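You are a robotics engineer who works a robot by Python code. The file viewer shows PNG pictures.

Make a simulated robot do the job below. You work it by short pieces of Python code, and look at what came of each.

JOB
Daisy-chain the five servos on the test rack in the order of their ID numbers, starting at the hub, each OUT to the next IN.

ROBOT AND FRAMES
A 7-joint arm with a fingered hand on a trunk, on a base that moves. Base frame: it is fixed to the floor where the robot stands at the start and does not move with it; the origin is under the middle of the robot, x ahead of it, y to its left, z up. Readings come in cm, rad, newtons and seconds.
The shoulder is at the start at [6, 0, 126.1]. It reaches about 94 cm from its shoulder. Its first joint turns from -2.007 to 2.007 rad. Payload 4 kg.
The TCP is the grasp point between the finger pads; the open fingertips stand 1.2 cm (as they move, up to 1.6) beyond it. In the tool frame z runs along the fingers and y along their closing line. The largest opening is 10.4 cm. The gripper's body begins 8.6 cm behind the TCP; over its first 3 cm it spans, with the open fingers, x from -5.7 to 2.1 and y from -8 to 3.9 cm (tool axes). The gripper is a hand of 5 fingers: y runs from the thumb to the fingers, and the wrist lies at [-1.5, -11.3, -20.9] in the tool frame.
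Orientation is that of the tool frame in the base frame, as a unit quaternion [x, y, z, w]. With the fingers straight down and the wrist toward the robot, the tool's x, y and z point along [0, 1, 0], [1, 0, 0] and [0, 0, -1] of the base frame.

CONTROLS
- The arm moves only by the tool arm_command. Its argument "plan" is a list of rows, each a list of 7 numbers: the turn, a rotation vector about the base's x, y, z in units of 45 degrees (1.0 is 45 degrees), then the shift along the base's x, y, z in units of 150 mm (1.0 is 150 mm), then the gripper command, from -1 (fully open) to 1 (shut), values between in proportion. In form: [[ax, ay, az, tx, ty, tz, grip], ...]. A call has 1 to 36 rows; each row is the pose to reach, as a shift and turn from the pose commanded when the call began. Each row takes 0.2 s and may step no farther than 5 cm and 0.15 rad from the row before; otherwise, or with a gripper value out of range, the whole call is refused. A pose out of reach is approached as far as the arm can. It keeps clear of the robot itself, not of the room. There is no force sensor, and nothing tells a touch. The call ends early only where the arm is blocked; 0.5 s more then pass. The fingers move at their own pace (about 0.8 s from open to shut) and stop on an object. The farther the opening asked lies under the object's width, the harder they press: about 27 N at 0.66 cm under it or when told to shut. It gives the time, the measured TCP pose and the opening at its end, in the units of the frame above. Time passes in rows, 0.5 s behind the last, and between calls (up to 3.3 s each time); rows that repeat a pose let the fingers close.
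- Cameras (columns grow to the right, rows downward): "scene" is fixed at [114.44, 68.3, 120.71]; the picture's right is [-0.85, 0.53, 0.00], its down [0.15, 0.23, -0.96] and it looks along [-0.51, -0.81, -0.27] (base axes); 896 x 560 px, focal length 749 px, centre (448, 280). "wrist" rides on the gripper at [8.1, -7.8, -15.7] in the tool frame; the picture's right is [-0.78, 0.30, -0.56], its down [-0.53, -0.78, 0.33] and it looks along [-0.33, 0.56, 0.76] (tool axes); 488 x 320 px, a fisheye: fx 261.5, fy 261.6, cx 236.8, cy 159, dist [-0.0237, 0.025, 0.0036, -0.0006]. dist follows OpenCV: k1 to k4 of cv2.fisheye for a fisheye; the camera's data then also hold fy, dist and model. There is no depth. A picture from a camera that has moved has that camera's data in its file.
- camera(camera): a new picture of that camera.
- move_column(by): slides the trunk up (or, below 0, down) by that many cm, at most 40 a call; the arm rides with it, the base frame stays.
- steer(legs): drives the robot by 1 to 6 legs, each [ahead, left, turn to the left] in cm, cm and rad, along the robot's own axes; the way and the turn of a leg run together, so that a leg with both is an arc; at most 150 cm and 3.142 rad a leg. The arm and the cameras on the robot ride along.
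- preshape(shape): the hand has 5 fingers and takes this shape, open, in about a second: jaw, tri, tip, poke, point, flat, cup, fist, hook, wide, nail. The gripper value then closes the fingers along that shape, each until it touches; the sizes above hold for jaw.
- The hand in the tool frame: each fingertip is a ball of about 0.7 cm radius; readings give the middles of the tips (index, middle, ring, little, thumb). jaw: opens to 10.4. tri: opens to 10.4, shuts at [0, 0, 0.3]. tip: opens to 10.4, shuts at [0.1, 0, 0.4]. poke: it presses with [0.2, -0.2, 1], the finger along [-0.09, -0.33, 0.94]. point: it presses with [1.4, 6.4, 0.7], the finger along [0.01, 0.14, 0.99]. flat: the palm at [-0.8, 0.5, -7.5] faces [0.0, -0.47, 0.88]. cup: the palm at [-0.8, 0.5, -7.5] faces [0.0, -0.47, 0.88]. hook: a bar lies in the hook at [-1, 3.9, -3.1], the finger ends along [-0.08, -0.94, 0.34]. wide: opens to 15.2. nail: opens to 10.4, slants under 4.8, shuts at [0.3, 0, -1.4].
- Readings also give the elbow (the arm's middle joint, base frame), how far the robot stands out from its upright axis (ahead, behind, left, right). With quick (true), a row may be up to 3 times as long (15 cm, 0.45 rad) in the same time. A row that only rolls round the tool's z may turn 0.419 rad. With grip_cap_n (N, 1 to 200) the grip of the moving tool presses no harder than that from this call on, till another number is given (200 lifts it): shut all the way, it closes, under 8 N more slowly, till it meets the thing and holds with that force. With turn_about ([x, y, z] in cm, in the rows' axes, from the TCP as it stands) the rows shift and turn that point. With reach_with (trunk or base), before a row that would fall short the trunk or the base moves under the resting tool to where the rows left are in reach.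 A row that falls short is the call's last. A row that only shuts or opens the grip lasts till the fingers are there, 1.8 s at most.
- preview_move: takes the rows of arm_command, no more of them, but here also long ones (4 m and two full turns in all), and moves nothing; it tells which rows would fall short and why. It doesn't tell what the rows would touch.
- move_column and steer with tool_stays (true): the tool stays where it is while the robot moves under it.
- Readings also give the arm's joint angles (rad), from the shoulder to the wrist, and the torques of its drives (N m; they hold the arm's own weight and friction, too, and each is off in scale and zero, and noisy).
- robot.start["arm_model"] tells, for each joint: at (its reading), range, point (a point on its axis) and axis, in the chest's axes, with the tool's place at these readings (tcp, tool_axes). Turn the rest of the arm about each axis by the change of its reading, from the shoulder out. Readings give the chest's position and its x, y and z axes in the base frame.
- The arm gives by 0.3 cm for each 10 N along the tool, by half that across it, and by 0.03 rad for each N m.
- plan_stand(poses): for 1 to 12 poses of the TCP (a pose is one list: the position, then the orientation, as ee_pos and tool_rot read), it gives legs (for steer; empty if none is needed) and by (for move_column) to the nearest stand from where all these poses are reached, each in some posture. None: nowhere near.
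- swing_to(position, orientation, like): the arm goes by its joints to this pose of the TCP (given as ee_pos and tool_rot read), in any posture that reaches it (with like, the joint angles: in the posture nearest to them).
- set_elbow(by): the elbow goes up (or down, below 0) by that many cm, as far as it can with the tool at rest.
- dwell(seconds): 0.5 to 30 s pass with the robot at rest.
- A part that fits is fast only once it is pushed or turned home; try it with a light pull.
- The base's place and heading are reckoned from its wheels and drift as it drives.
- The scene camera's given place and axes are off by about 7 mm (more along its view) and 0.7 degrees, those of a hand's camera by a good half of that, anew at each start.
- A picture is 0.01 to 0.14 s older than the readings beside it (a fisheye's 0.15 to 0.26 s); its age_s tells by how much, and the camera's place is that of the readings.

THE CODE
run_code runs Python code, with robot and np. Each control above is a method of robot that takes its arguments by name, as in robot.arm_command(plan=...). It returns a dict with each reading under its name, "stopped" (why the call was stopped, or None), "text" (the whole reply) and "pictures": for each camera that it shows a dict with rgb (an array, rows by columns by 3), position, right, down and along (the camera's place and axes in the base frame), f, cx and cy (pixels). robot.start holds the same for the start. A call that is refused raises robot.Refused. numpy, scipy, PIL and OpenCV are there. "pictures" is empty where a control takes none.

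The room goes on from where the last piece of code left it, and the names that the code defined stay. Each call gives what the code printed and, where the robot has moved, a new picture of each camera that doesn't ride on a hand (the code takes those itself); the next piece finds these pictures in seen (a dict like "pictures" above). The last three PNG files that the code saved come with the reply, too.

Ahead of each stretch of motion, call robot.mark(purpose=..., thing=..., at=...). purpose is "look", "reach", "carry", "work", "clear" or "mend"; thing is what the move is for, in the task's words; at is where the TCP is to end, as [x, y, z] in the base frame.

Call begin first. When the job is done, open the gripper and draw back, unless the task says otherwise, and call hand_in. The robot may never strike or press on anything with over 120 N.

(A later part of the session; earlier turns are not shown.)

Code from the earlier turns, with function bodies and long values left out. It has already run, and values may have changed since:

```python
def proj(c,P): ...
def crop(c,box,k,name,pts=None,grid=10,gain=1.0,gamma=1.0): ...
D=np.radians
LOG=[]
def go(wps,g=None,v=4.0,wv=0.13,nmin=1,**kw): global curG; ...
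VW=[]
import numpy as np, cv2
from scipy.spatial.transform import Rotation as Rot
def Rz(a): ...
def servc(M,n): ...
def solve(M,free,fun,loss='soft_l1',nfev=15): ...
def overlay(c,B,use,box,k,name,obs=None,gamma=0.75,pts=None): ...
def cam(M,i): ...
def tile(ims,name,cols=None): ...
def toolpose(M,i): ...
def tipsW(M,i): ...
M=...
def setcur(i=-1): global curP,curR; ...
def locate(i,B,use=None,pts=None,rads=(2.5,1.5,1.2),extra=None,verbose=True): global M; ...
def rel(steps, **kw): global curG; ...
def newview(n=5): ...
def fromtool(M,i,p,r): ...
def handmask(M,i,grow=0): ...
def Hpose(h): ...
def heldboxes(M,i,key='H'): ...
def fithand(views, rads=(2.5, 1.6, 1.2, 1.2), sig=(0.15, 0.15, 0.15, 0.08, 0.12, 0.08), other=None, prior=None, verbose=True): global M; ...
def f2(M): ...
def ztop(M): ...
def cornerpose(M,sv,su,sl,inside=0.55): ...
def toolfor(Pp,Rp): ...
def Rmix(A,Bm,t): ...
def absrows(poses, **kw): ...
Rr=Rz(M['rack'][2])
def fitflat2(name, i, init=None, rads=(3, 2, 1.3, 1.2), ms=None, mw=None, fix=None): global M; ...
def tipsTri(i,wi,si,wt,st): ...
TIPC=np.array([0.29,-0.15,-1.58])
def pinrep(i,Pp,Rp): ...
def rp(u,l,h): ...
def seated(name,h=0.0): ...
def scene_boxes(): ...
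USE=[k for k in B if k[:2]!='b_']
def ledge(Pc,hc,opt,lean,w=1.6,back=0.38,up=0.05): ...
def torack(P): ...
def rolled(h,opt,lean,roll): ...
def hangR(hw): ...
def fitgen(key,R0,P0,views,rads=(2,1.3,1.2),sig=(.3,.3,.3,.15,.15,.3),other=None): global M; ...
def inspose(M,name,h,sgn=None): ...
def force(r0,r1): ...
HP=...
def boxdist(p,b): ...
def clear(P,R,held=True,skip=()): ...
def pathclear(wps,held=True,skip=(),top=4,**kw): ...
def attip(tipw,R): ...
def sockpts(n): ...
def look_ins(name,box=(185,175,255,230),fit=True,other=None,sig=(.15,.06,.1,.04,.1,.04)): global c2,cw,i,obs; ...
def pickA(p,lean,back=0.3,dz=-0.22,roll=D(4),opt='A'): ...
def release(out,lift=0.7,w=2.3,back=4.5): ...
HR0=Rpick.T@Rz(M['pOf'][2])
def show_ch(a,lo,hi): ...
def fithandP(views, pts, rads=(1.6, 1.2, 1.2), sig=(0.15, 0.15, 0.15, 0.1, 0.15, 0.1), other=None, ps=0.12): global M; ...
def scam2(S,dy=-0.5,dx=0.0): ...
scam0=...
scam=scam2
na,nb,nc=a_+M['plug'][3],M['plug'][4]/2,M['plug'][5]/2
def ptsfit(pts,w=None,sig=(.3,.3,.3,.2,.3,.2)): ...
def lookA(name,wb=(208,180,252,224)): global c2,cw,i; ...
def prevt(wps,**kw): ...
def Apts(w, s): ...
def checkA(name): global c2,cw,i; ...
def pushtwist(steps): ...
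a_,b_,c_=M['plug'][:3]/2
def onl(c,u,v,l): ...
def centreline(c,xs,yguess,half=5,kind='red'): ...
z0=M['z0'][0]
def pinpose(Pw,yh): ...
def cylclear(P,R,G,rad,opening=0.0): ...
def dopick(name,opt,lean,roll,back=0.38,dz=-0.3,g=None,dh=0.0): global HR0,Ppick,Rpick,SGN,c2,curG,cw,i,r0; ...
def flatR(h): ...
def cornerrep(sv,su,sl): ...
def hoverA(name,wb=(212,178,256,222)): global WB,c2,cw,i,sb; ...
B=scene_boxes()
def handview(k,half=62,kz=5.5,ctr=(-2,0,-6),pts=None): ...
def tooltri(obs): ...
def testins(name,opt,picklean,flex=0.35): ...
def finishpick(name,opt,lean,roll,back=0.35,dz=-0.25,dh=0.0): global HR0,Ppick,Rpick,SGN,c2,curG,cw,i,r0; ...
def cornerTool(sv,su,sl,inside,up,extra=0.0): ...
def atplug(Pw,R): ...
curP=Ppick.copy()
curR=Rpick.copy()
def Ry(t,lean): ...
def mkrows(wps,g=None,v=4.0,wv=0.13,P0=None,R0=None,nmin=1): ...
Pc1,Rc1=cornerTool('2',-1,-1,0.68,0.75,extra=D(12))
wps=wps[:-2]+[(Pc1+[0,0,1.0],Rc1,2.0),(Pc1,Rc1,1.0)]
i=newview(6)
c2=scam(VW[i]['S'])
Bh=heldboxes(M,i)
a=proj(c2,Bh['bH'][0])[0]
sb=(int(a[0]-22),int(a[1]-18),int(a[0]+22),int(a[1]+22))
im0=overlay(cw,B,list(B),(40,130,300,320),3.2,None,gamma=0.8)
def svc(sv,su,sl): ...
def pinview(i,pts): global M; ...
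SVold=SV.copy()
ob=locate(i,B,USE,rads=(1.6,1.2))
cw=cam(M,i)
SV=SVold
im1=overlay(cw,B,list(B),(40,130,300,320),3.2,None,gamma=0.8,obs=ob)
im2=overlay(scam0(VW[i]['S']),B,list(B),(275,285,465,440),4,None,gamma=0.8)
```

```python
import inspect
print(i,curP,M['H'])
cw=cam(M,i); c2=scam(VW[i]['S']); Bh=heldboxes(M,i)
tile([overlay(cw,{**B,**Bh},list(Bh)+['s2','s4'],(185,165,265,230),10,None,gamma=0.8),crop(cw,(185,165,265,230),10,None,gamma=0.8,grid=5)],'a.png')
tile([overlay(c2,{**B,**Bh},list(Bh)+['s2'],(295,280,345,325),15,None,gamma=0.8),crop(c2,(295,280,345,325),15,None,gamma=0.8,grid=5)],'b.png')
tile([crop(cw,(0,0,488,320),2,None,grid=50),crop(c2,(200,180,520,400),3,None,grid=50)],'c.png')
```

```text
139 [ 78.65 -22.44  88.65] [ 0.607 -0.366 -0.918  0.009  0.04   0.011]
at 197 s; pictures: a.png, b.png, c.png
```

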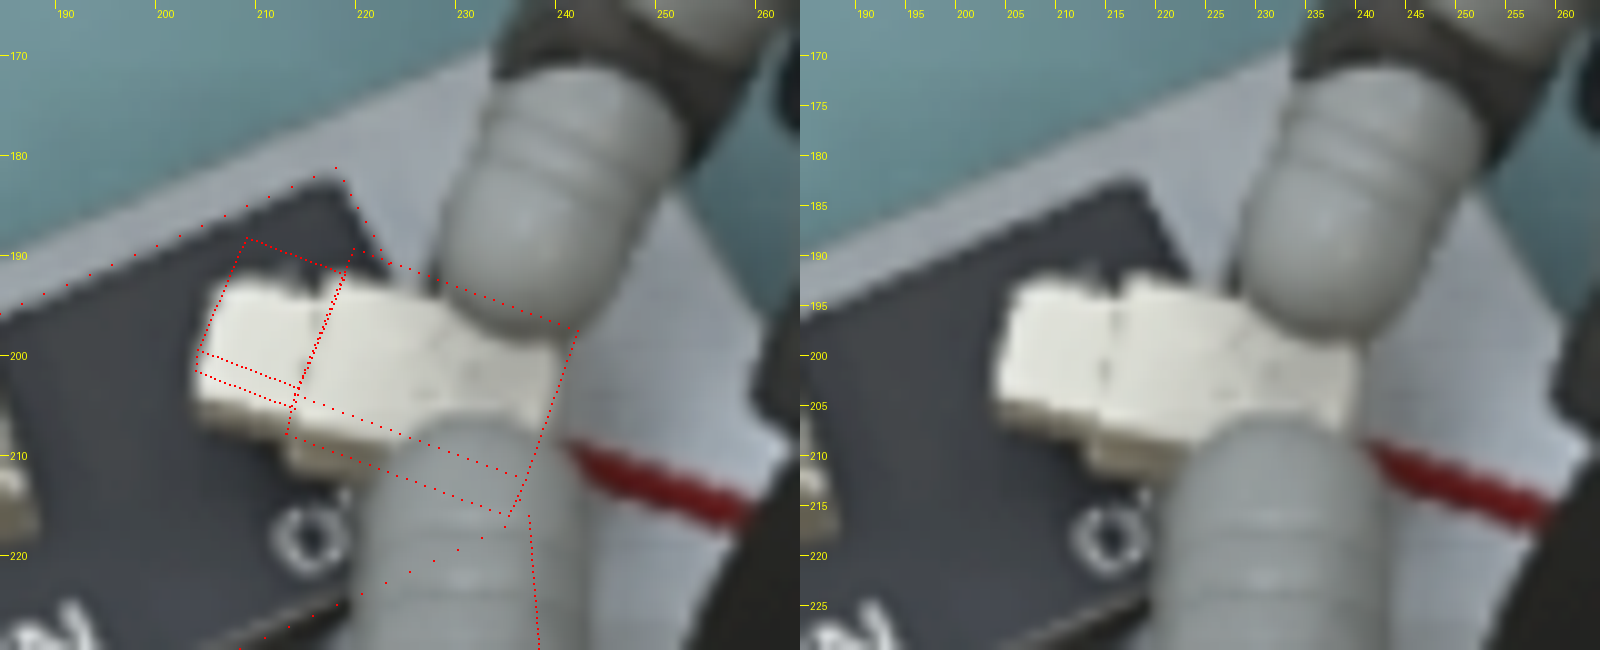

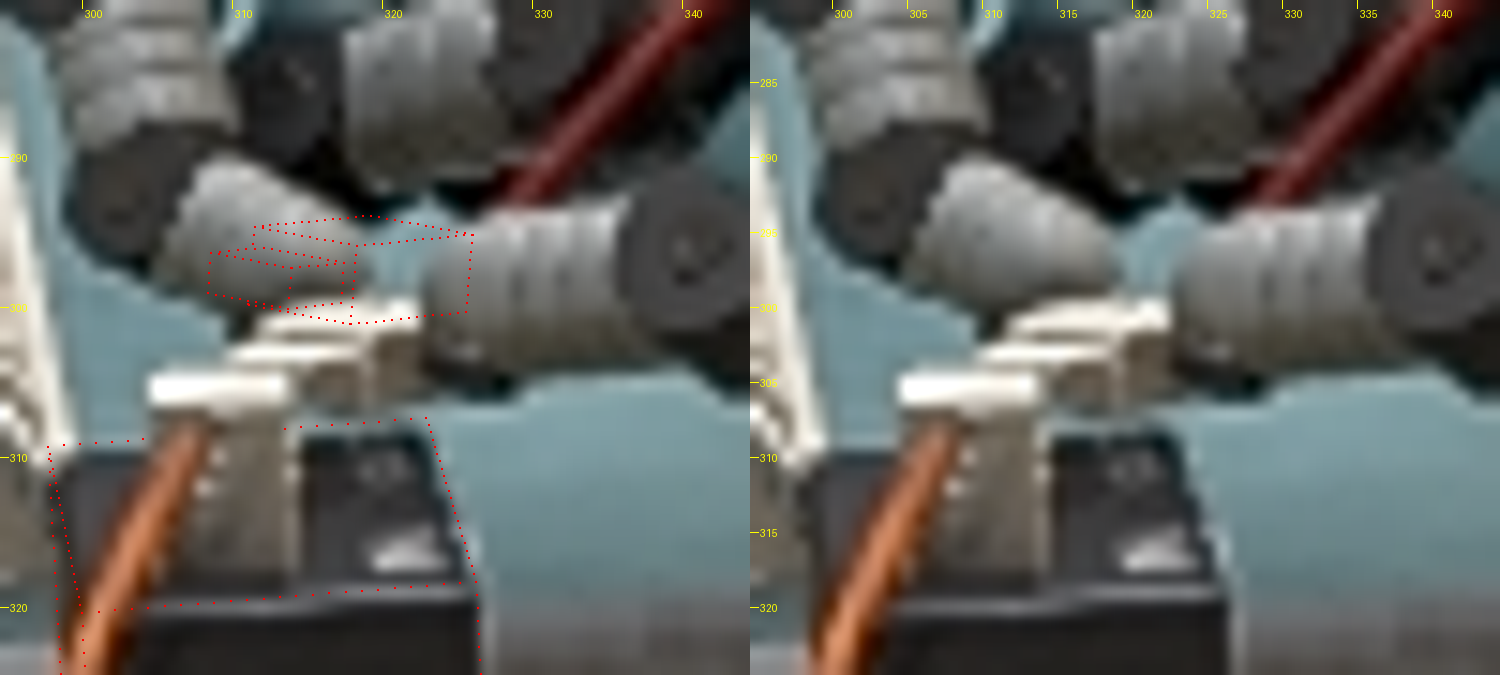

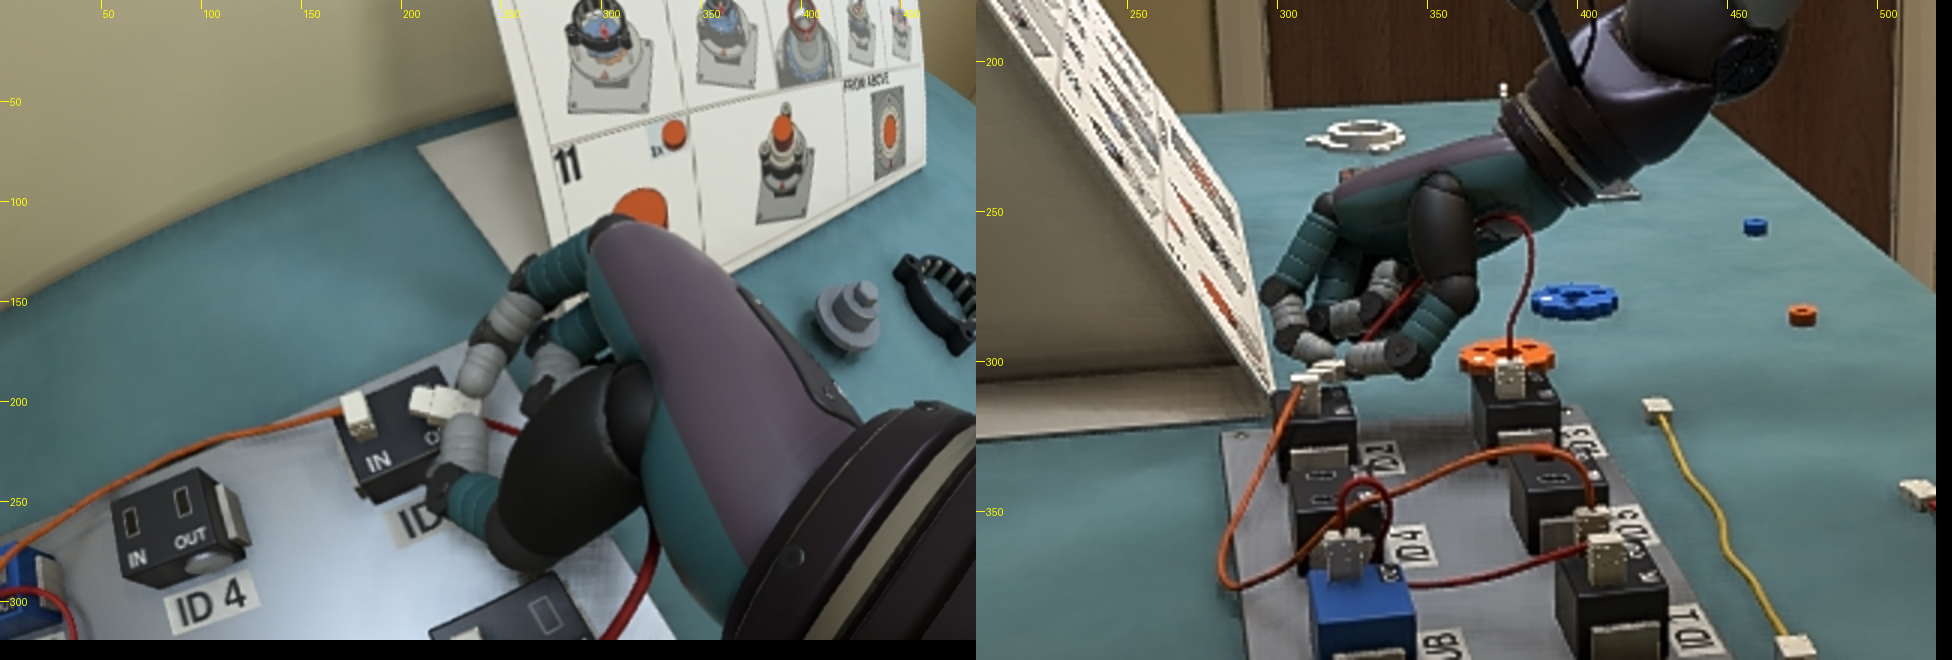

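```python
Hs=M['H'].copy()
W=[([na,-nb,nc],(206.3,192.3)),([na,nb,nc],(204.0,204.0)),([na,nb,-nc],(204.0,206.6)),([a_,-b_,c_],(217.0,191.8)),([a_,b_,c_],(214.0,207.6)),([a_,b_,-c_],(213.2,211.3))]
S_=[([a_,b_,c_],(319.0,301.4)),([a_,b_,-c_],(319.0,306.3)),([a_,-b_,c_],(311.8,301.0))]
pts=[(cw,p,np.array(x),i) for p,x in W]+[(c2,p,np.array(x),i) for p,x in S_]
ptsfit(pts,sig=(.5,.5,.5,.3,.3,.3))
Bh=heldboxes(M,i); cornerrep('2',-1,-1)
tile([overlay(cw,{**B,**Bh},list(Bh)+['s2','s4'],(185,165,265,230),10,None,gamma=0.8),overlay(c2,{**B,**Bh},list(Bh)+['s2'],(295,280,345,325),15,None,gamma=0.8)],'a.png')
print(LOG[-1]['fingertips'],LOG[-1]['gripper_width'])
```

```text
H [ 0.349 -0.23  -0.271] [ 6.   3.3 -6.6] res [ 0.4  0.8  0.   0.5 -0.4 -0.   0.3  1.   0.2 -0.1 -0.1  0.1 -1.1 -0.6 -1.4 -0.3 -1.5 -1.2] pinch [-0.602  0.061  1.165]
plug centre [ 0.864 -0.238  0.508] ypr [  9.6 -12.6   0.1] balls [[ 0.459 -1.286  1.329]
 [ 0.044  0.92   1.33 ]]
[[0.51, 0.82, -1.17], [-0.85, -0.22, -5.94], [-2.64, -0.37, -6.59], [-3.66, -0.53, -7.17], [0.21, -1.39, -1.42]] 0.22
at 197 s; pictures: a.png
```

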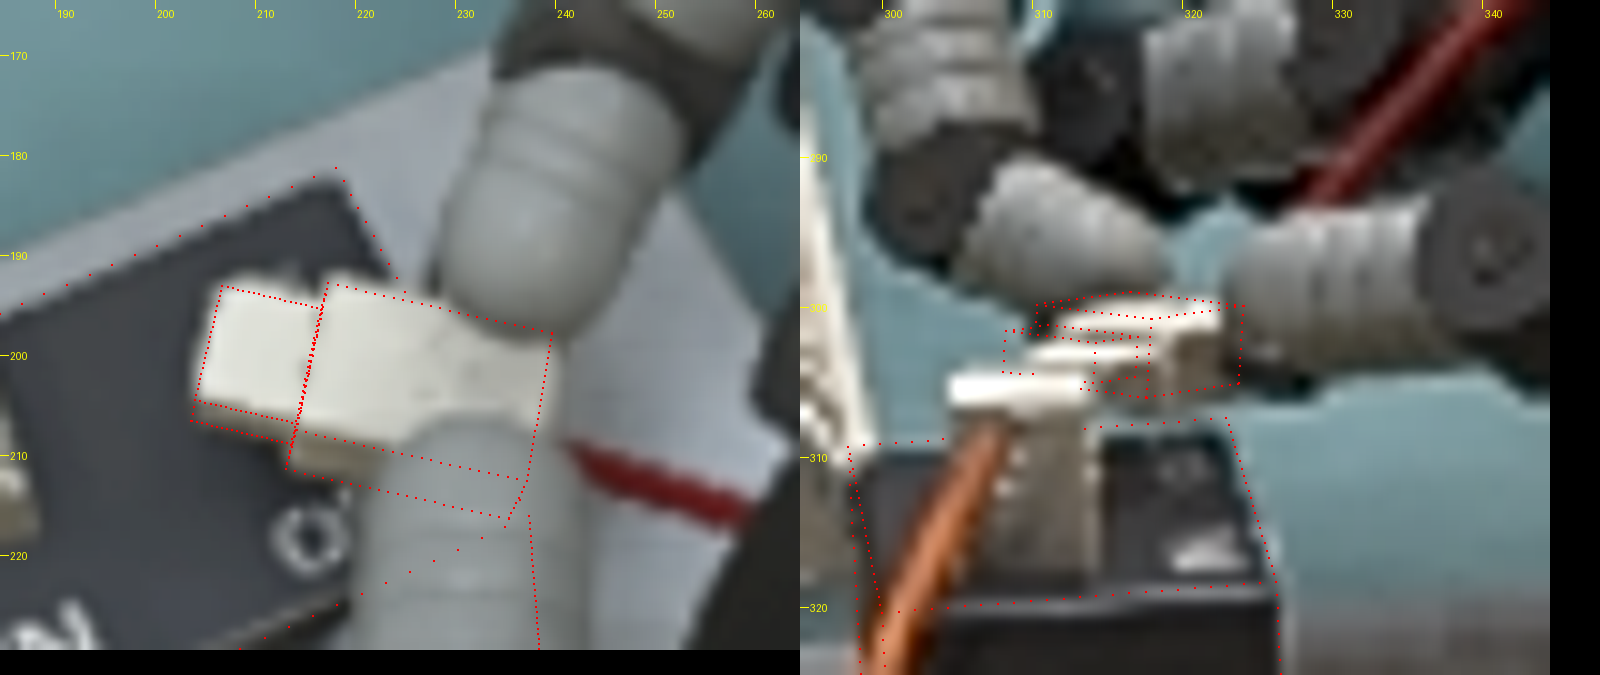

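```python
Pc,hc=cornerpose(M,'2',-1,-1,0.0); Rc=Rz(hc)
Pt,Rt=toolpose(M,i); p_,r_=Hpose(M['H']); pl=Rt@p_
rv=np.array([0,0,D(-8.)]); Rk=Rot.from_rotvec(rv).as_matrix()
sh=Rc@[-0.03,0.24,0]+pl-Rk@pl
robot.mark(purpose='work',thing='second plug of the red cable (seat it deeper in the grip)',at=[float(x) for x in curP+sh+[0,0,-1.4]])
r0=LOG[-1]
r=rel([(sh*0.55+[0,0,0.0],rv*0.55,None),(sh+[0,0,-0.1],rv,None),(sh+[0,0,-0.45],rv,None)])
print(force(r0,LOG[-1]))
r=rel([([0,0,-0.3],None,None),([0,0,-0.6],None,None),([0,0,-0.9],None,None)],grip_cap_n=3)
print(force(r0,LOG[-1]))
i=newview(2); i=newview(5); ob=locate(i,B,USE)
cw=cam(M,i); c2=scam(VW[i]['S']); Bh=heldboxes(M,i)
tile([overlay(cw,{**B,**Bh},list(Bh)+['s2','s4'],(185,165,265,230),10,None,gamma=0.8),crop(c2,(295,280,345,325),15,None,gamma=0.8,grid=5)],'a.png')
print((tipsW(M,i)-Pc)@Rc)
```

```text
t 197.7 stopped None pos [78.64, -22.21, 88.41] rot [0.933, 0.163, 0.319, -0.047] w 0.23 tips [0.35, 0.8, -1.17] [0.21, -1.39, -1.42]
  q [0.009, 1.328, -0.461, 1.51, 0.052, -0.463, 1.456] tau [-0.28, -17.63, -3.34, -1.47, 0.02, 0.1, -0.19] elbow [52.2, -0.31, 133.71] chest [12.2, 0.15, 125.4]
(array([1.39 , 0.405, 4.026]), np.float64(4.962587757823437))
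t 198.9 stopped None pos [78.61, -22.26, 87.94] rot [0.932, 0.163, 0.321, -0.045] w 0.48 tips [0.39, 0.75, -1.33] [0.44, -1.5, -1.46]
  q [0.01, 1.346, -0.461, 1.492, 0.063, -0.464, 1.454] tau [-0.67, -13.12, -0.58, -0.42, -0.67, 0.9, -0.38] elbow [52.45, -0.47, 133.16] chest [12.13, 0.1, 125.46]
(array([-1.376,  0.057, 13.297]), np.float64(12.282870013705313))
view 141 n 367 rms 0.84 corr [-0.229 -0.092 -0.083 -0.003  0.    -0.001] tool [ 78.825 -22.18   87.97 ]
[[ 0.185 -0.925  0.252]
 [ 0.444  1.312  0.347]]
at 199 s; pictures: scene, a.png
```

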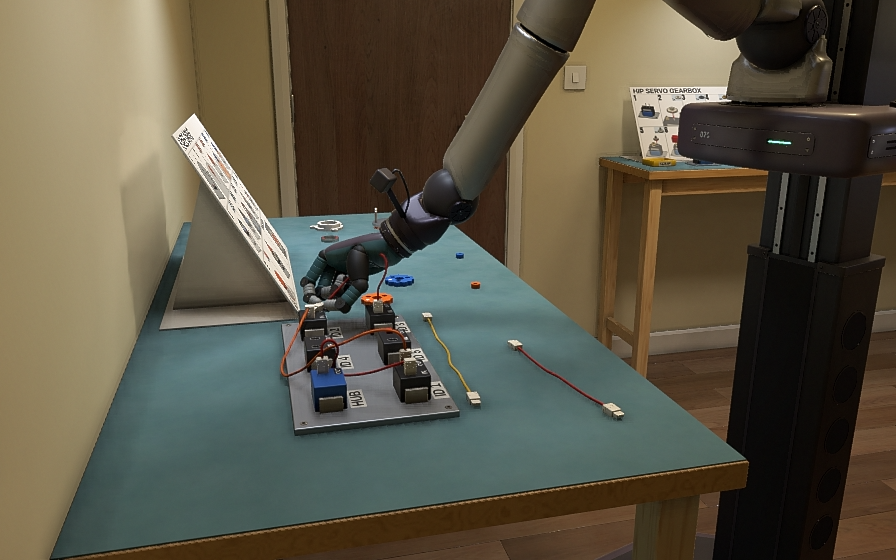

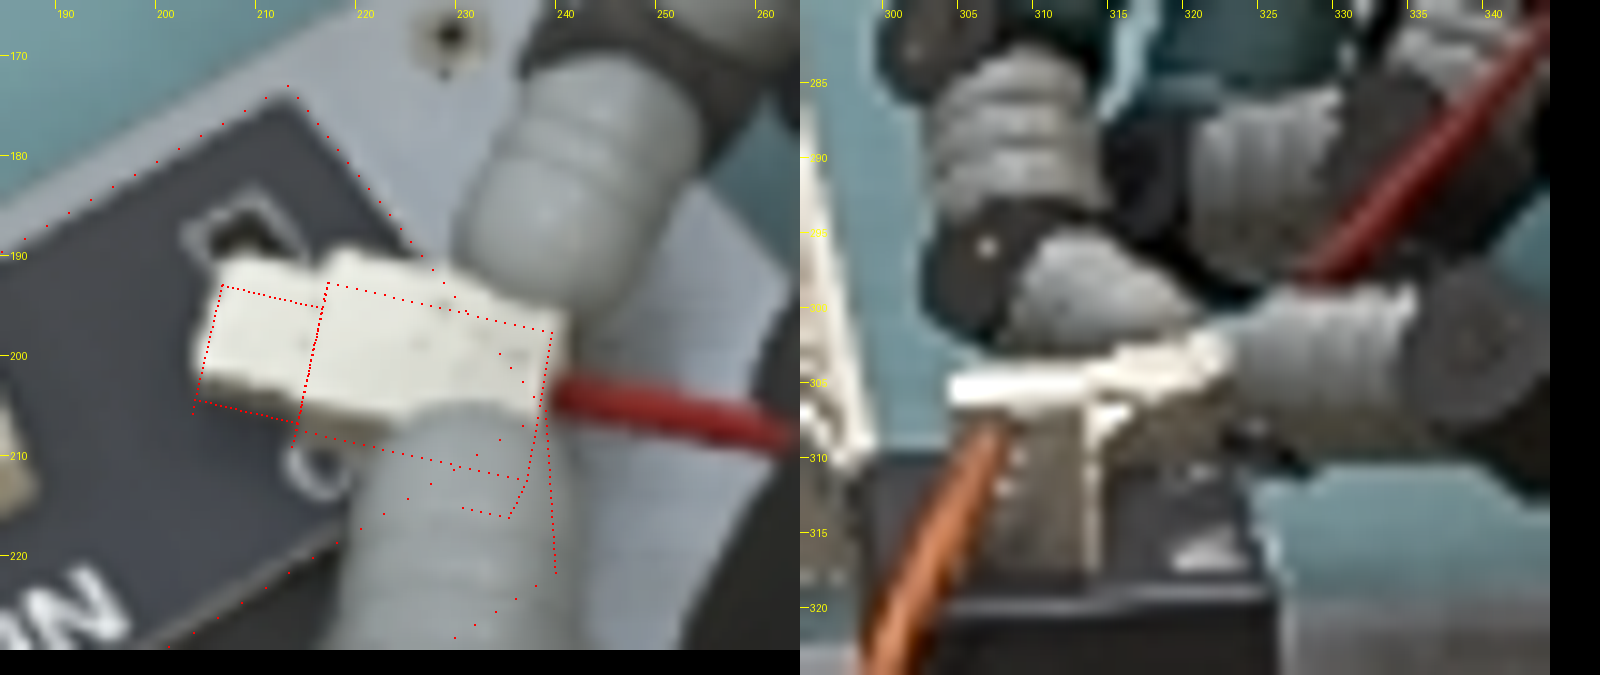

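```python
W=[([na,-nb,nc],(206.3,190.0)),([na,nb,nc],(203.8,201.5)),([a_,-b_,c_],(217.8,189.0)),([a_,b_,c_],(214.0,204.7)),([-a_,-b_,c_],(241.3,195.7))]
pts=[(cw,p,np.array(x),i) for p,x in W]
M['H'][:3]+=toolpose(M,i)[1].T@[0,0,0.45]
ptsfit(pts,sig=(.3,.3,.3,.3,.3,.3))
obs=fithand([(i,'w',handmask(M,i,0))],rads=(1.6,1.2,1.2),sig=(.15,.15,.15,.15,.2,.15),other=B)
Bh=heldboxes(M,i); cornerrep('2',-1,-1); p_,r_=Hpose(M['H']); print('pinch',r_.T@(TIPC-p_))
tile([overlay(cw,{**B,**Bh},list(Bh)+['s2','s4'],(185,165,265,230),10,None,gamma=1.3,obs=obs[0]),overlay(c2,{**Bh},list(Bh),(295,280,345,325),15,None,gamma=1.0)],'a.png')
tile([crop(cw,(195,178,255,222),13,None,gamma=2.0,grid=5),crop(c2,(303,292,335,318),24,None,gamma=1.3,grid=5)],'b.png')
```

```text
H [ 0.728 -0.425 -1.05 ] [ 6.7  3.9 -5. ] res [ 0.4 -0.3 -0.2 -0.1 -0.   0.6  0.2  0.  -0.2 -0.3] pinch [-0.646 -0.171  0.32 ]
H [ 0.691 -0.336 -1.012] [ 4.7 -3.8 -4.5] sd [0.036 0.045 0.095] [1.1 1.9 1. ] n 69 rms 0.58 tip [ 1.98  -0.502 -0.215]
plug centre [0.756 0.093 0.165] ypr [-1.2 -5.7  0.2] balls [[ 0.185 -0.925  0.252]
 [ 0.444  1.312  0.347]]
pinch [-0.656 -0.106  0.276]
at 199 s; pictures: a.png, b.png
```

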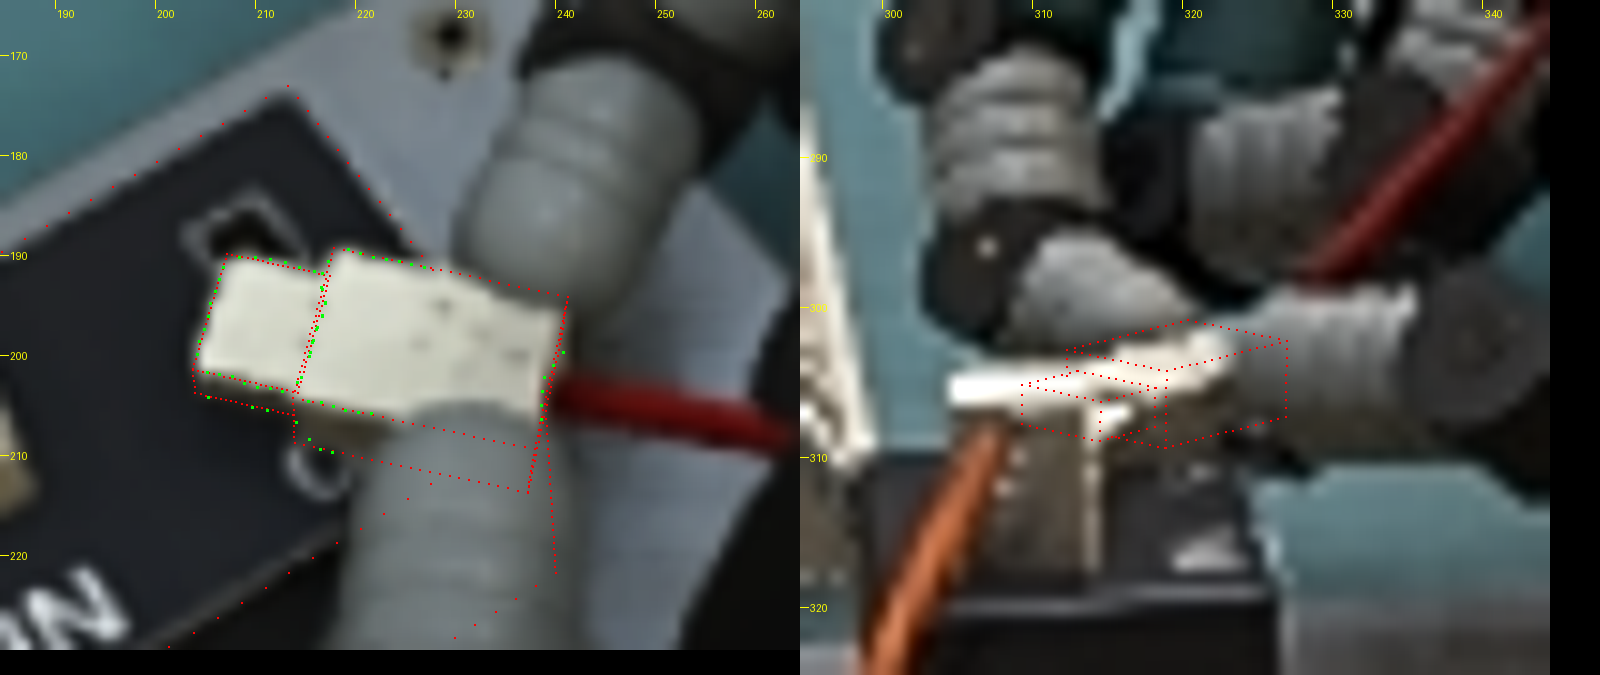

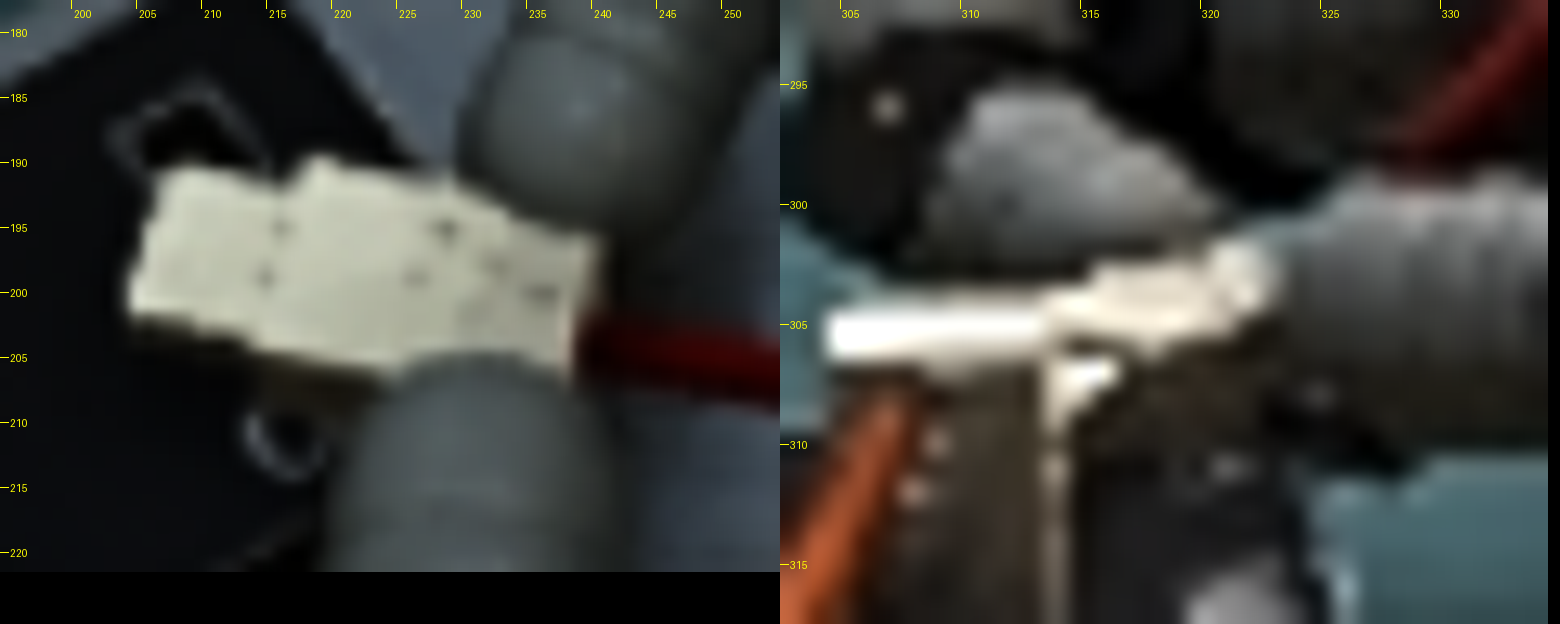

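```python
for k,r in enumerate(LOG):
    if k>35: print(k,r['clock'],np.round(torack(r['ee_pos']),2),r['gripper_width'],r['fingertips'][0],r['fingertips'][4],np.round(force(LOG[k-1],r)[1],1))
```

```text
36 68.7 [-3.37  8.67  2.33] 1.71 [0.33, 1.67, -1.38] [0.3, -1.6, -1.52] -0.7
37 71.7 [-3.77  9.11  2.67] 2.49 [0.27, 2.03, -1.4] [0.26, -1.9, -1.47] -1.8
38 74.9 [-7.03  8.67  7.43] 2.48 [0.21, 1.85, -1.43] [0.26, -1.9, -1.47] 5.4
39 75.8 [-7.04  8.68  7.42] 9.79 [-0.04, 5.83, 0.39] [0.22, -5.73, 0.22] -0.3
40 77.8 [-7.19  9.14  3.69] 2.74 [-0.07, 1.84, 0.37] [0.0, -1.94, 0.33] -3.5
41 79.6 [-7.19  9.17  3.66] 0.23 [0.12, 0.71, 0.43] [0.14, -1.06, 0.31] -1.4
42 81.2 [-4.09 11.95  6.79] 0.02 [0.13, 0.6, 0.46] [-0.06, -1.16, 0.3] -0.5
43 82.3 [-4.17 11.85  6.14] 0.02 [0.13, 0.6, 0.46] [-0.06, -1.16, 0.3] 0.0
44 83.6 [-4.22 11.75  4.94] 0.02 [0.21, 0.6, 0.5] [0.01, -0.96, 0.26] 7.9
45 84.2 [-4.24 11.76  4.89] 0.02 [0.03, 0.6, 0.52] [0.01, -0.96, 0.26] 5.9
46 86.1 [-4.26 11.79  7.87] 2.84 [-0.06, 2.02, 0.44] [0.03, -2.04, 0.24] -15.6
47 87.8 [-17.13  23.22   4.71] 5.86 [0.09, 3.74, 0.4] [-0.03, -3.8, 0.37] 2.4
48 88.7 [-17.11  23.24   4.72] 9.77 [-0.04, 5.65, 0.32] [0.01, -5.91, 0.21] -0.8
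49 90.7 [-16.82  23.3   -0.97] 2.0 [0.35, 1.15, -1.72] [0.31, -1.37, -1.78] 5.1
50 91.5 [-17.    23.36  -0.94] 1.31 [0.38, 1.14, -1.43] [0.31, -1.47, -1.75] 2.0
51 92.5 [-17.03  23.3   -0.73] 0.83 [0.37, 1.01, -1.43] [0.37, -1.33, -1.58] 2.5
52 93.9 [-16.91  23.26   1.98] 0.71 [0.52, 0.95, -1.48] [0.32, -1.34, -1.52] -10.5
53 98.3 [-3.58  8.11  5.97] 0.67 [0.4, 0.85, -1.39] [0.32, -1.34, -1.52] -26.9
54 99.6 [-3.93  8.15  5.6 ] 0.67 [0.4, 0.85, -1.39] [0.32, -1.34, -1.52] 0.5
55 101.0 [-3.87  8.07  4.87] 0.68 [0.4, 0.85, -1.39] [0.22, -1.29, -1.57] 6.4
56 102.0 [-3.9   8.25  4.34] 0.68 [0.4, 0.98, -1.47] [0.22, -1.29, -1.57] 1.6
57 103.1 [-3.97  8.45  3.88] 0.68 [0.35, 0.99, -1.26] [-0.13, -1.21, -1.67] 5.2
58 104.8 [-3.97 11.47  7.43] 2.43 [0.22, 1.9, -1.35] [0.38, -1.96, -1.54] -13.5
59 108.4 [18.25 25.71  4.27] 2.43 [0.22, 1.9, -1.35] [0.38, -1.96, -1.54] -10.9
60 110.2 [18.25 25.84 -0.14] 2.46 [0.22, 1.9, -1.35] [0.2, -1.86, -1.59] 4.4
61 111.8 [18.32 26.09 -0.23] 1.11 [0.35, 0.88, -1.41] [0.14, -1.81, -1.67] 6.2
62 112.8 [18.29 25.8  -0.29] 0.54 [0.44, 0.94, -1.26] [0.18, -1.42, -1.51] -0.3
63 114.2 [18.33 25.68  3.15] 0.41 [0.41, 0.82, -1.28] [0.3, -1.38, -1.42] -10.8
64 119.2 [ 5.15 -8.69  5.2 ] 0.38 [0.53, 0.86, -1.33] [0.32, -1.3, -1.45] 6.0
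65 120.1 [ 5.14 -8.81  4.29] 0.38 [0.53, 0.86, -1.33] [0.32, -1.3, -1.45] 1.5
66 121.5 [ 5.3  -9.16  3.73] 0.41 [0.41, 0.84, -1.23] [0.57, -1.42, -1.53] 10.9
67 122.5 [ 5.23 -9.14  3.18] 0.4 [0.41, 0.84, -1.23] [0.57, -1.42, -1.53] -1.7
68 123.1 [ 5.22 -9.12  3.17] 0.43 [0.41, 0.84, -1.23] [0.57, -1.42, -1.53] 8.6
69 125.6 [ 4.58 -8.92 10.03] 2.36 [0.21, 1.94, -1.43] [0.2, -2.01, -1.51] -17.4
70 127.0 [ -6.59 -12.62  10.03] 2.36 [0.21, 1.94, -1.43] [0.2, -2.01, -1.51] -0.3
71 130.7 [-20.94 -18.08   3.96] 2.36 [0.21, 1.94, -1.43] [0.2, -2.01, -1.51] 3.2
72 133.9 [-20.94 -18.32  -0.17] 1.04 [0.39, 0.79, -1.35] [0.23, -1.76, -1.54] 14.2
73 134.9 [-21.26 -18.43  -0.11] 0.56 [0.42, 0.94, -1.33] [0.18, -1.36, -1.41] -3.7
74 139.4 [-3.9  -9.09  4.8 ] 0.38 [0.73, 0.76, -1.18] [0.18, -1.36, -1.41] -17.3
75 141.1 [-3.77 -9.09  4.49] 0.34 [0.65, 0.73, -1.29] [0.39, -1.42, -1.44] 1.0
76 142.7 [-3.87 -9.43  3.67] 0.45 [0.37, 0.78, -1.31] [0.67, -1.39, -1.48] 12.2
77 143.6 [-3.79 -9.45  3.54] 0.46 [0.37, 0.78, -1.31] [0.67, -1.39, -1.48] 4.6
78 144.8 [-3.78 -9.42  4.18] 0.27 [0.38, 0.72, -1.27] [0.32, -1.39, -1.51] -16.7
79 150.2 [-12.93 -22.65   0.41] 2.31 [0.16, 1.91, -1.35] [0.2, -1.95, -1.5] -3.7
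80 152.4 [ -2.4  -10.17   6.66] 2.31 [0.16, 1.91, -1.35] [0.2, -1.95, -1.5] -9.7
81 155.8 [-6.5  -7.28  1.91] 0.0 [0.4, 0.39, -1.27] [0.23, -0.87, -1.51] -1.4
82 160.4 [-15.24 -14.24  -0.13] 0.0 [0.43, 0.45, -1.35] [0.23, -0.87, -1.51] 8.7
83 163.3 [-12.27 -21.5    3.64] 2.38 [0.17, 1.92, -1.43] [0.23, -1.86, -1.45] -0.9
84 166.2 [-12.38 -21.3   -0.01] 0.78 [0.4, 0.94, -1.33] [0.18, -1.43, -1.52] 2.5
85 167.2 [-12.41 -21.27  -0.04] 0.65 [0.4, 0.94, -1.33] [0.17, -1.29, -1.44] -0.3
86 170.0 [-5.04 -8.99  4.21] 0.59 [0.54, 0.86, -1.4] [0.17, -1.29, -1.44] -6.5
87 171.6 [-5.07 -9.12  3.28] 0.88 [0.43, 1.14, -1.31] [0.16, -1.2, -1.71] 8.8
88 172.4 [-5.04 -9.08  3.03] 0.92 [0.46, 1.1, -1.46] [0.16, -1.2, -1.71] 2.1
89 173.1 [-5.12 -9.07  3.21] 0.81 [0.4, 1.02, -1.23] [0.07, -1.35, -1.61] -6.8
90 177.3 [-3.74 -8.76  5.13] 0.56 [0.38, 0.91, -1.33] [0.33, -1.22, -1.52] -11.1
91 178.1 [-3.94 -8.66  4.44] 0.56 [0.38, 0.91, -1.33] [0.33, -1.22, -1.52] 0.4
92 179.7 [-3.82 -8.71  3.68] 0.58 [0.29, 0.85, -1.32] [0.24, -1.24, -1.45] 10.8
93 180.5 [-3.87 -8.75  3.28] 0.59 [0.43, 0.93, -1.31] [0.38, -1.25, -1.52] 3.7
94 182.3 [ -3.96 -10.35   6.8 ] 2.41 [0.17, 1.84, -1.42] [0.37, -1.98, -1.48] -14.2
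95 186.5 [-17.62  -1.62   5.59] 2.41 [0.17, 1.84, -1.42] [0.37, -1.98, -1.48] -2.7
96 188.0 [-17.69  -1.97  -0.37] 2.41 [0.17, 1.84, -1.42] [0.37, -1.98, -1.48] -1.2
97 189.7 [-17.56  -1.74  -0.82] 1.41 [0.4, 1.16, -1.36] [0.43, -1.54, -1.49] 8.9
98 190.7 [-17.56  -1.69  -0.77] 0.61 [0.41, 0.83, -1.43] [0.52, -1.44, -1.48] 0.2
99 196.6 [  3.47 -12.71   3.55] 0.22 [0.51, 0.82, -1.17] [0.21, -1.39, -1.42] -3.8
100 197.7 [  3.39 -12.5    3.31] 0.23 [0.35, 0.8, -1.17] [0.21, -1.39, -1.42] 5.0
101 198.9 [  3.38 -12.55   2.84] 0.48 [0.39, 0.75, -1.33] [0.44, -1.5, -1.46] 7.3
at 199 s; pictures: none, as the robot has not moved
```

```python
print([k for k in VW[141].keys()])
for k in range(40,len(VW)):
    v=VW[k]; print(k,np.round(torack(toolpose(M,k)[0]),1),end=' | ')
```

```text
['position', 'right', 'down', 'along', 'f', 'cx', 'cy', 'fy', 'dist', 'model', 'age_s', 'rgb', 'P', 'R', 'tips', 'S']
40 [-7.1  9.2  3.7] | 41 [-7.2  9.2  3.6] | 42 [-7.1  9.2  3.7] | 43 [-4.1 12.   6.8] | 44 [-4.1 11.9  6.7] | 45 [-4.2 11.9  6.1] | 46 [-4.1 11.9  6.2] | 47 [-4.2 11.8  4.9] | 48 [-4.2 11.9  5.3] | 49 [-17.1  23.2   4.7] | 50 [-17.1  23.3   4.6] | 51 [-16.9  23.4  -0.9] | 52 [-16.9  23.4  -0.9] | 53 [-17.   23.3  -0.8] | 54 [-17.   23.3  -0.8] | 55 [-17.   23.3   1.9] | 56 [-17.   23.3   1.9] | 57 [-3.6  8.2  5.9] | 58 [-3.5  8.2  5.9] | 59 [-3.9  8.2  5.5] | 60 [-3.8  8.1  5.6] | 61 [-3.8  8.2  4.8] | 62 [-3.8  8.2  4.8] | 63 [-3.9  8.3  4.3] | 64 [-3.8  8.2  4.5] | 65 [-3.9  8.4  3.8] | 66 [-3.8  8.4  3.9] | 67 [18.2 25.6  4.3] | 68 [18.3 25.9  4.2] | 69 [18.3 25.8 -0.2] | 70 [18.3 25.8 -0.2] | 71 [18.2 26.1 -0.3] | 72 [18.2 26.1 -0.3] | 73 [18.2 26.1 -0.3] | 74 [18.3 25.9 -0.3] | 75 [18.3 25.9 -0.3] | 76 [18.3 25.8  3.1] | 77 [18.3 25.8  3.1] | 78 [ 5.2 -8.6  5.2] | 79 [ 5.2 -8.6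  5.2] | 80 [ 5.1 -8.8  4.3] | 81 [ 5.1 -8.7  4.5] | 82 [ 5.3 -9.1  3.8] | 83 [ 5.2 -8.9  3.9] | 84 [ 5.2 -9.1  3.2] | 85 [ 5.3 -9.   3.3] | 86 [ 5.2 -9.   3.2] | 87 [ 5.2 -8.9  3.3] | 88 [ -6.6 -12.5  10. ] | 89 [ -6.8 -12.6  10.1] | 90 [-20.9 -18.    3.9] | 91 [-20.8 -18.    3.9] | 92 [-20.9 -18.2  -0.2] | 93 [-20.9 -18.2  -0.2] | 94 [-21.3 -18.4  -0.1] | 95 [-21.3 -18.4  -0.1] | 96 [-3.9 -9.   4.8] | 97 [-3.7 -8.9  4.9] | 98 [-3.8 -9.1  4.5] | 99 [-3.7 -9.   4.5] | 100 [-3.8 -9.4  3.7] | 101 [-3.7 -9.3  3.7] | 102 [-3.9 -9.4  3.5] | 103 [-3.7 -9.3  3.6] | 104 [-3.8 -9.4  4.2] | 105 [-3.7 -9.1  4.3] | 106 [-12.9 -22.6   0.3] | 107 [-12.9 -22.6   0.3] | 108 [ -2.4 -10.2   6.6] | 109 [ -2.3 -10.1   6.6] | 110 [-6.5 -7.3  1.9] | 111 [-6.5 -7.3  1.9] | 112 [-15.3 -14.2  -0.2] | 113 [-15.3 -14.2  -0.2] | 114 [-12.3 -21.4   3.5] | 115 [-12.2 -21.4   3.5] | 116 [-12.4 -21.3  -0.1] | 117 [-12.4 -21.3  -0.1] | 118 [-5.1 -9.   4.2] | 119 [-5.  -8.9  4.3] | 120 [-5.1 -9.   3.1] | 121 [-4.9 -9.   3.2] | 122 [-5.1 -9.1  3.2] | 123 [-5.1 -8.9  3.1] | 124 [-3.6 -8.7  5.1] | 125 [-3.6 -8.7  5.1] | 126 [-3.9 -8.6  4.5] | 127 [-3.9 -8.5  4.7] | 128 [-3.9 -8.7  3.7] | 129 [-3.8 -8.5  3.8] | 130 [-3.9 -8.8  3.3] | 131 [-3.8 -8.7  3.5] | 132 [-17.6  -1.7   5.6] | 133 [-17.4  -1.5   5.7] | 134 [-17.7  -2.   -0.3] | 135 [-17.7  -1.8  -0.3] | 136 [-17.5  -1.7  -0.7] | 137 [-17.5  -1.7  -0.7] | 138 [  3.6 -12.7   3.6] | 139 [  3.7 -12.6   4. ] | 140 [  3.5 -12.6   2.8] | 141 [  3.6 -12.4   2.9] |
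at 199 s; pictures: none, as the robot has not moved
```

```python
ims=[crop(VW[k],(192,170,264,226),7.5,None,gamma=1.1,grid=10) for k in (56,58,62,137,139,141)]
tile(ims,'a.png',cols=3)
ims=[crop(VW[k],(202,168,274,224),7.5,None,gamma=1.1,grid=10) for k in (117,119,121,123,125,127)]
tile(ims,'b.png',cols=3)
```

```text
at 199 s; pictures: a.png, b.png
```

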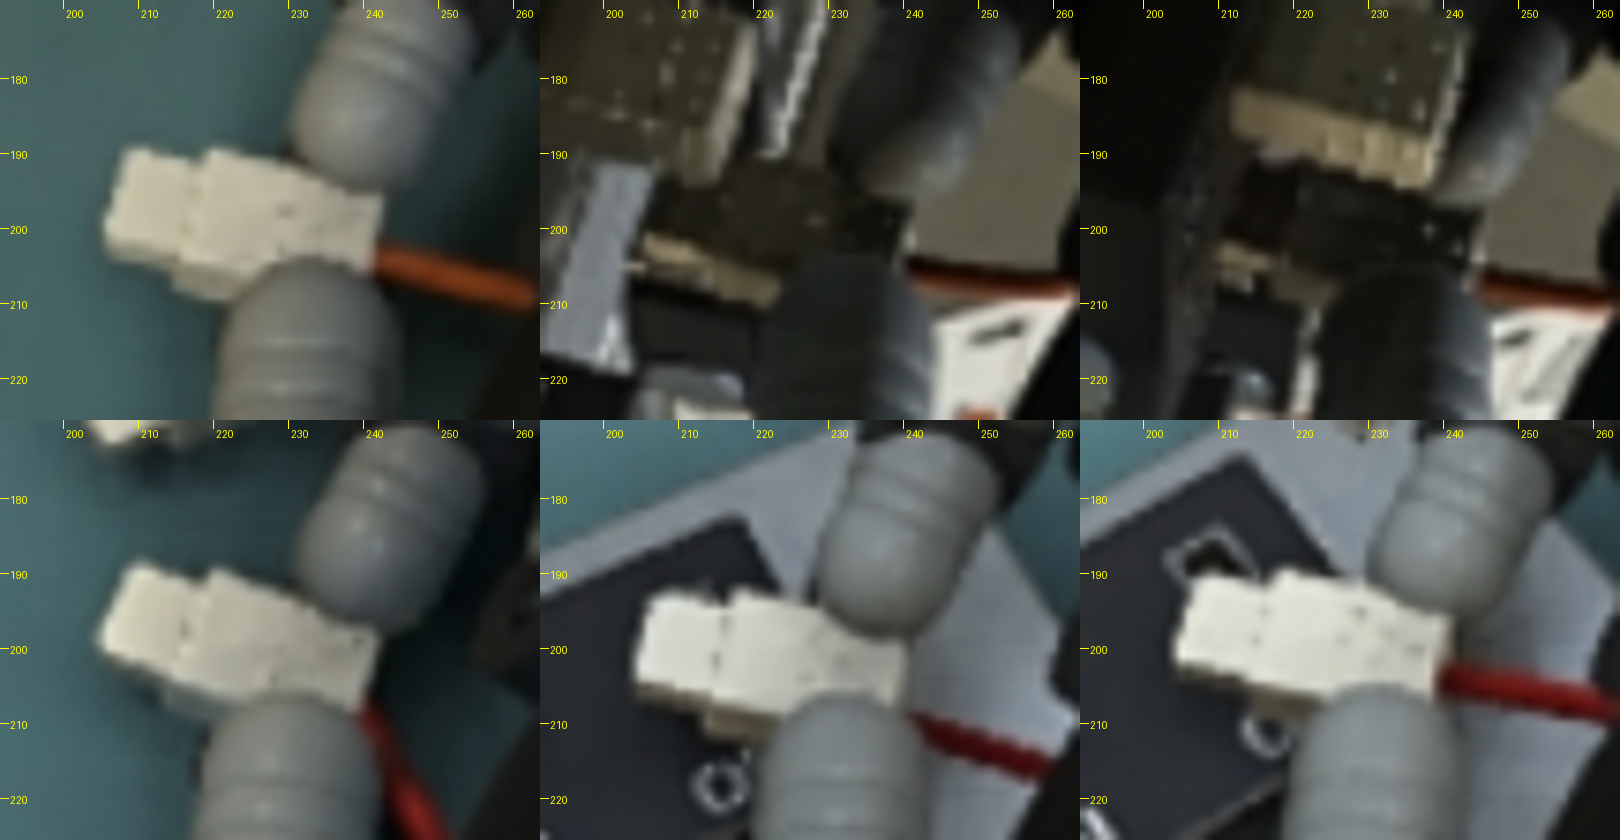

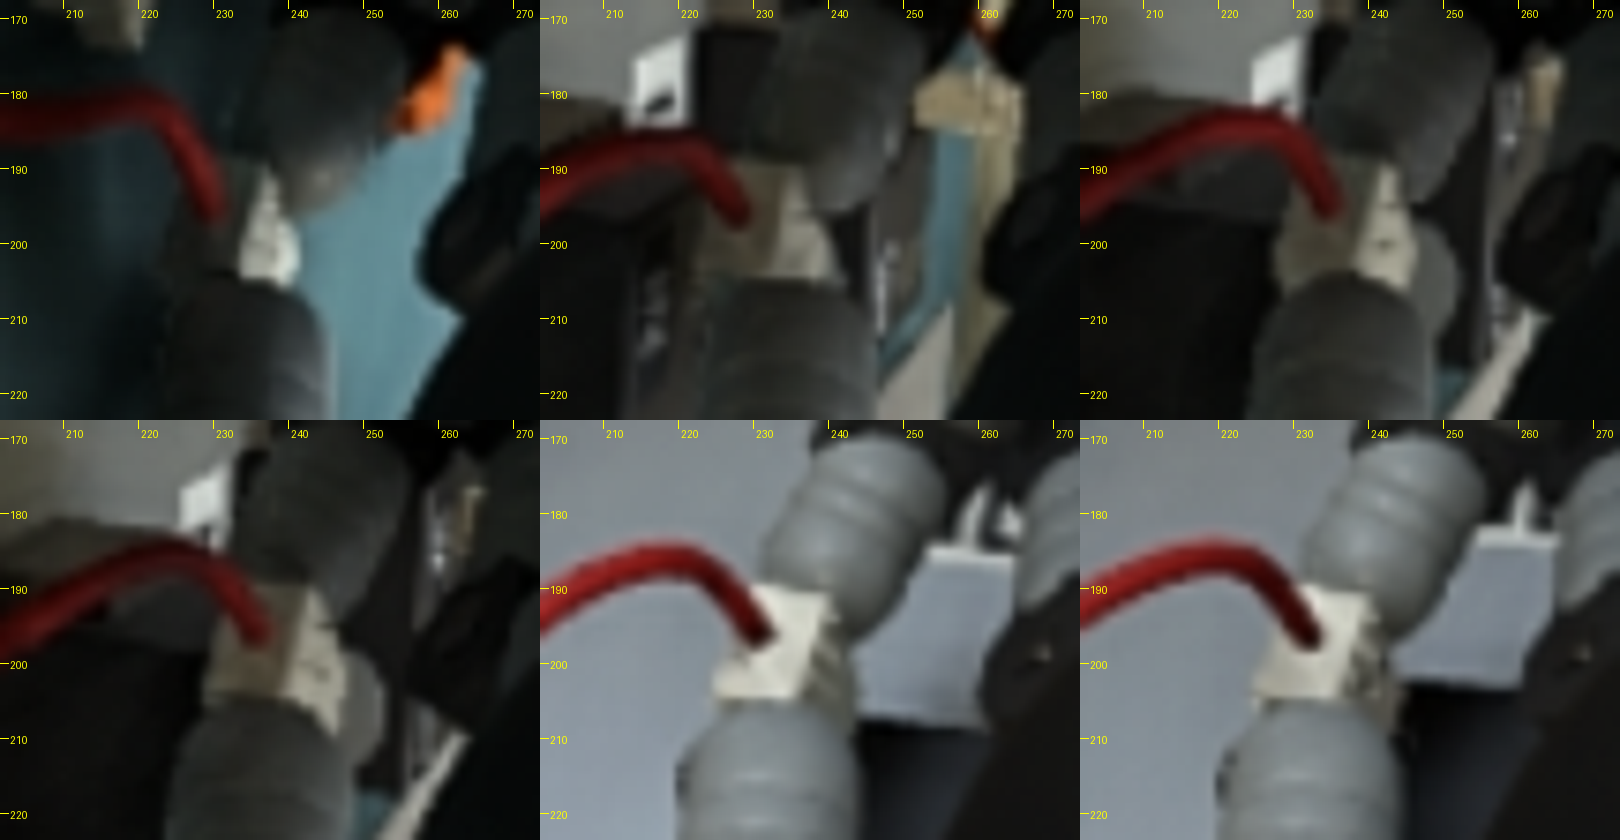

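```python
setcur(i)
# plug lies flat on the corner: use that as a constraint
Pp_,Rp_=fromtool(M,i,*Hpose(M['H'])); hd=np.arctan2(Rp_[1,0],Rp_[0,0]); Pt,Rt=toolpose(M,i)
Rflat=Rt.T@Rz(hd); print(np.degrees(Rot.from_matrix(Rflat@HR0.T).as_rotvec()))
M['H'][3:]=(M['H'][3:]+Rot.from_matrix(Rflat@HR0.T).as_rotvec())/2
Pi,Ri=inspose(M,'2out',1.0); print(torack(Pi),Rr.T@Ri)
Pl0=curP+curR@Hpose(M['H'])[0]; Pl1=Pi+Ri@Hpose(M['H'])[0]
def wp(t,dz):
    R=Rmix(curR,Ri,t); return (atplug(Pl0*(1-t)+Pl1*t+[0,0,dz],R),R)
wps=[(curP+[0,0,1.0],curR,1.0),wp(0.12,1.8),wp(0.4,1.9),wp(0.7,1.3),wp(0.92,0.6),(Pi,Ri,1.0)]
print(prevt(wps,wv=0.14)); pathclear(wps[0:],skip=('idx','thumb','nose','plug'),wv=0.14,top=6)
print(HP)
o=clear(*inspose(M,'2out',-1.1),held=False); print([(k,round(float(v[0]),1),v[1]) for k,v in sorted(o.items(),key=lambda kv:kv[1][0])[:7]])
```

```text
[ 4.272 -9.483 -4.843]
[  5.264 -12.974   6.094] [[ 0.077  0.994  0.083]
 [ 0.57   0.024 -0.821]
 [-0.818  0.11  -0.564]]
(14, 'every row is in reach')
rows 14 [('dip', (1.9, 's2', 1)), ('mdip', (2.3, 's2', 1)), ('cam', (2.4, 's5', 14)), ('tmp', (2.5, 'b_3in', 1)), ('tip', (2.7, 'b_3in', 1)), ('ldip', (2.8, 's3', 1)), ('rdip', (2.9, 's3', 1)), ('thenar', (3.5, 'b_3in', 1))]
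{'idx': ([0.35, 1, -1.45], 0.75), 'dip': ([0.55, 2.7, -1.45], 0.8), 'pip': ([1.0, 4.4, -3.5], 0.9), 'thumb': ([0.3, -1.3, -1.55], 0.8), 'tip': ([0.3, -4.0, -2.7], 0.9), 'tmp': ([0.3, -4.5, -6], 1.6), 'mpip': ([np.float64(-1.2844704711901833), np.float64(3.2854992388021067), np.float64(-3.4856147974046086)], 0.95), 'rpip': ([np.float64(-3.021770963220951), np.float64(2.418889808326044), np.float64(-3.8696565165227628)], 0.95), 'lpip': ([np.float64(-4.5653424848708815), np.float64(1.3175572169457581), np.float64(-4.73596947059474)], 0.85), 'mtip': ([-0.9, -0.4, -5], 0.7), 'ltip': ([-3.6, -0.7, -6.4], 0.7), 'palm': ([-1.3, -1.2, -11.5], 3.0), 'cam': ([np.float64(8.1), np.float64(-7.8), np.float64(-15.7)], 2.0), 'wrist': ([-1.5, -11.3, -20.9], 4.5), 'mdip': ([-0.9, -0.3, -3.3], 0.8), 'imcp': ([np.float64(1.222528568205557), np.float64(2.969591779814219), np.float64(-7.996648238198878)], 0.95), 'mmcp': ([np.float64(-0.9503043915123522), np.float64(3.497264572030961), np.float64(-7.980266363458982)], 0.95), 'rmcp': ([np.float64(-2.9974342105441374), np.float64(2.923384917207716), np.float64(-8.127800232019647)], 0.95), 'lmcp': ([np.float64(-4.778112750716187), np.float64(2.0449546952077102), np.float64(-8.188179546253068)], 0.9), 'uln1': ([-4.9, -0.3, -10.6], 1.0), 'uln2': ([-4.4, -2.5, -13.0], 1.1), 'thenar': ([0.6, -4.0, -7.0], 1.7), 'ldip': ([-3.8, -0.6, -4.9], 0.75), 'rdip': ([-2.5, -0.5, -3.9], 0.8), 'wr2': ([-1.5, -6.5, -15.5], 3.3)}
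[('thumb', 0.2, 's2'), ('idx', 0.4, 's2'), ('cam', 0.7, 's5'), ('mdip', 1.1, 'b_2in'), ('dip', 1.2, 's2'), ('tip', 1.3, 's2'), ('mtip', 1.7, 'b_2in')]
at 199 s; pictures: scene
```

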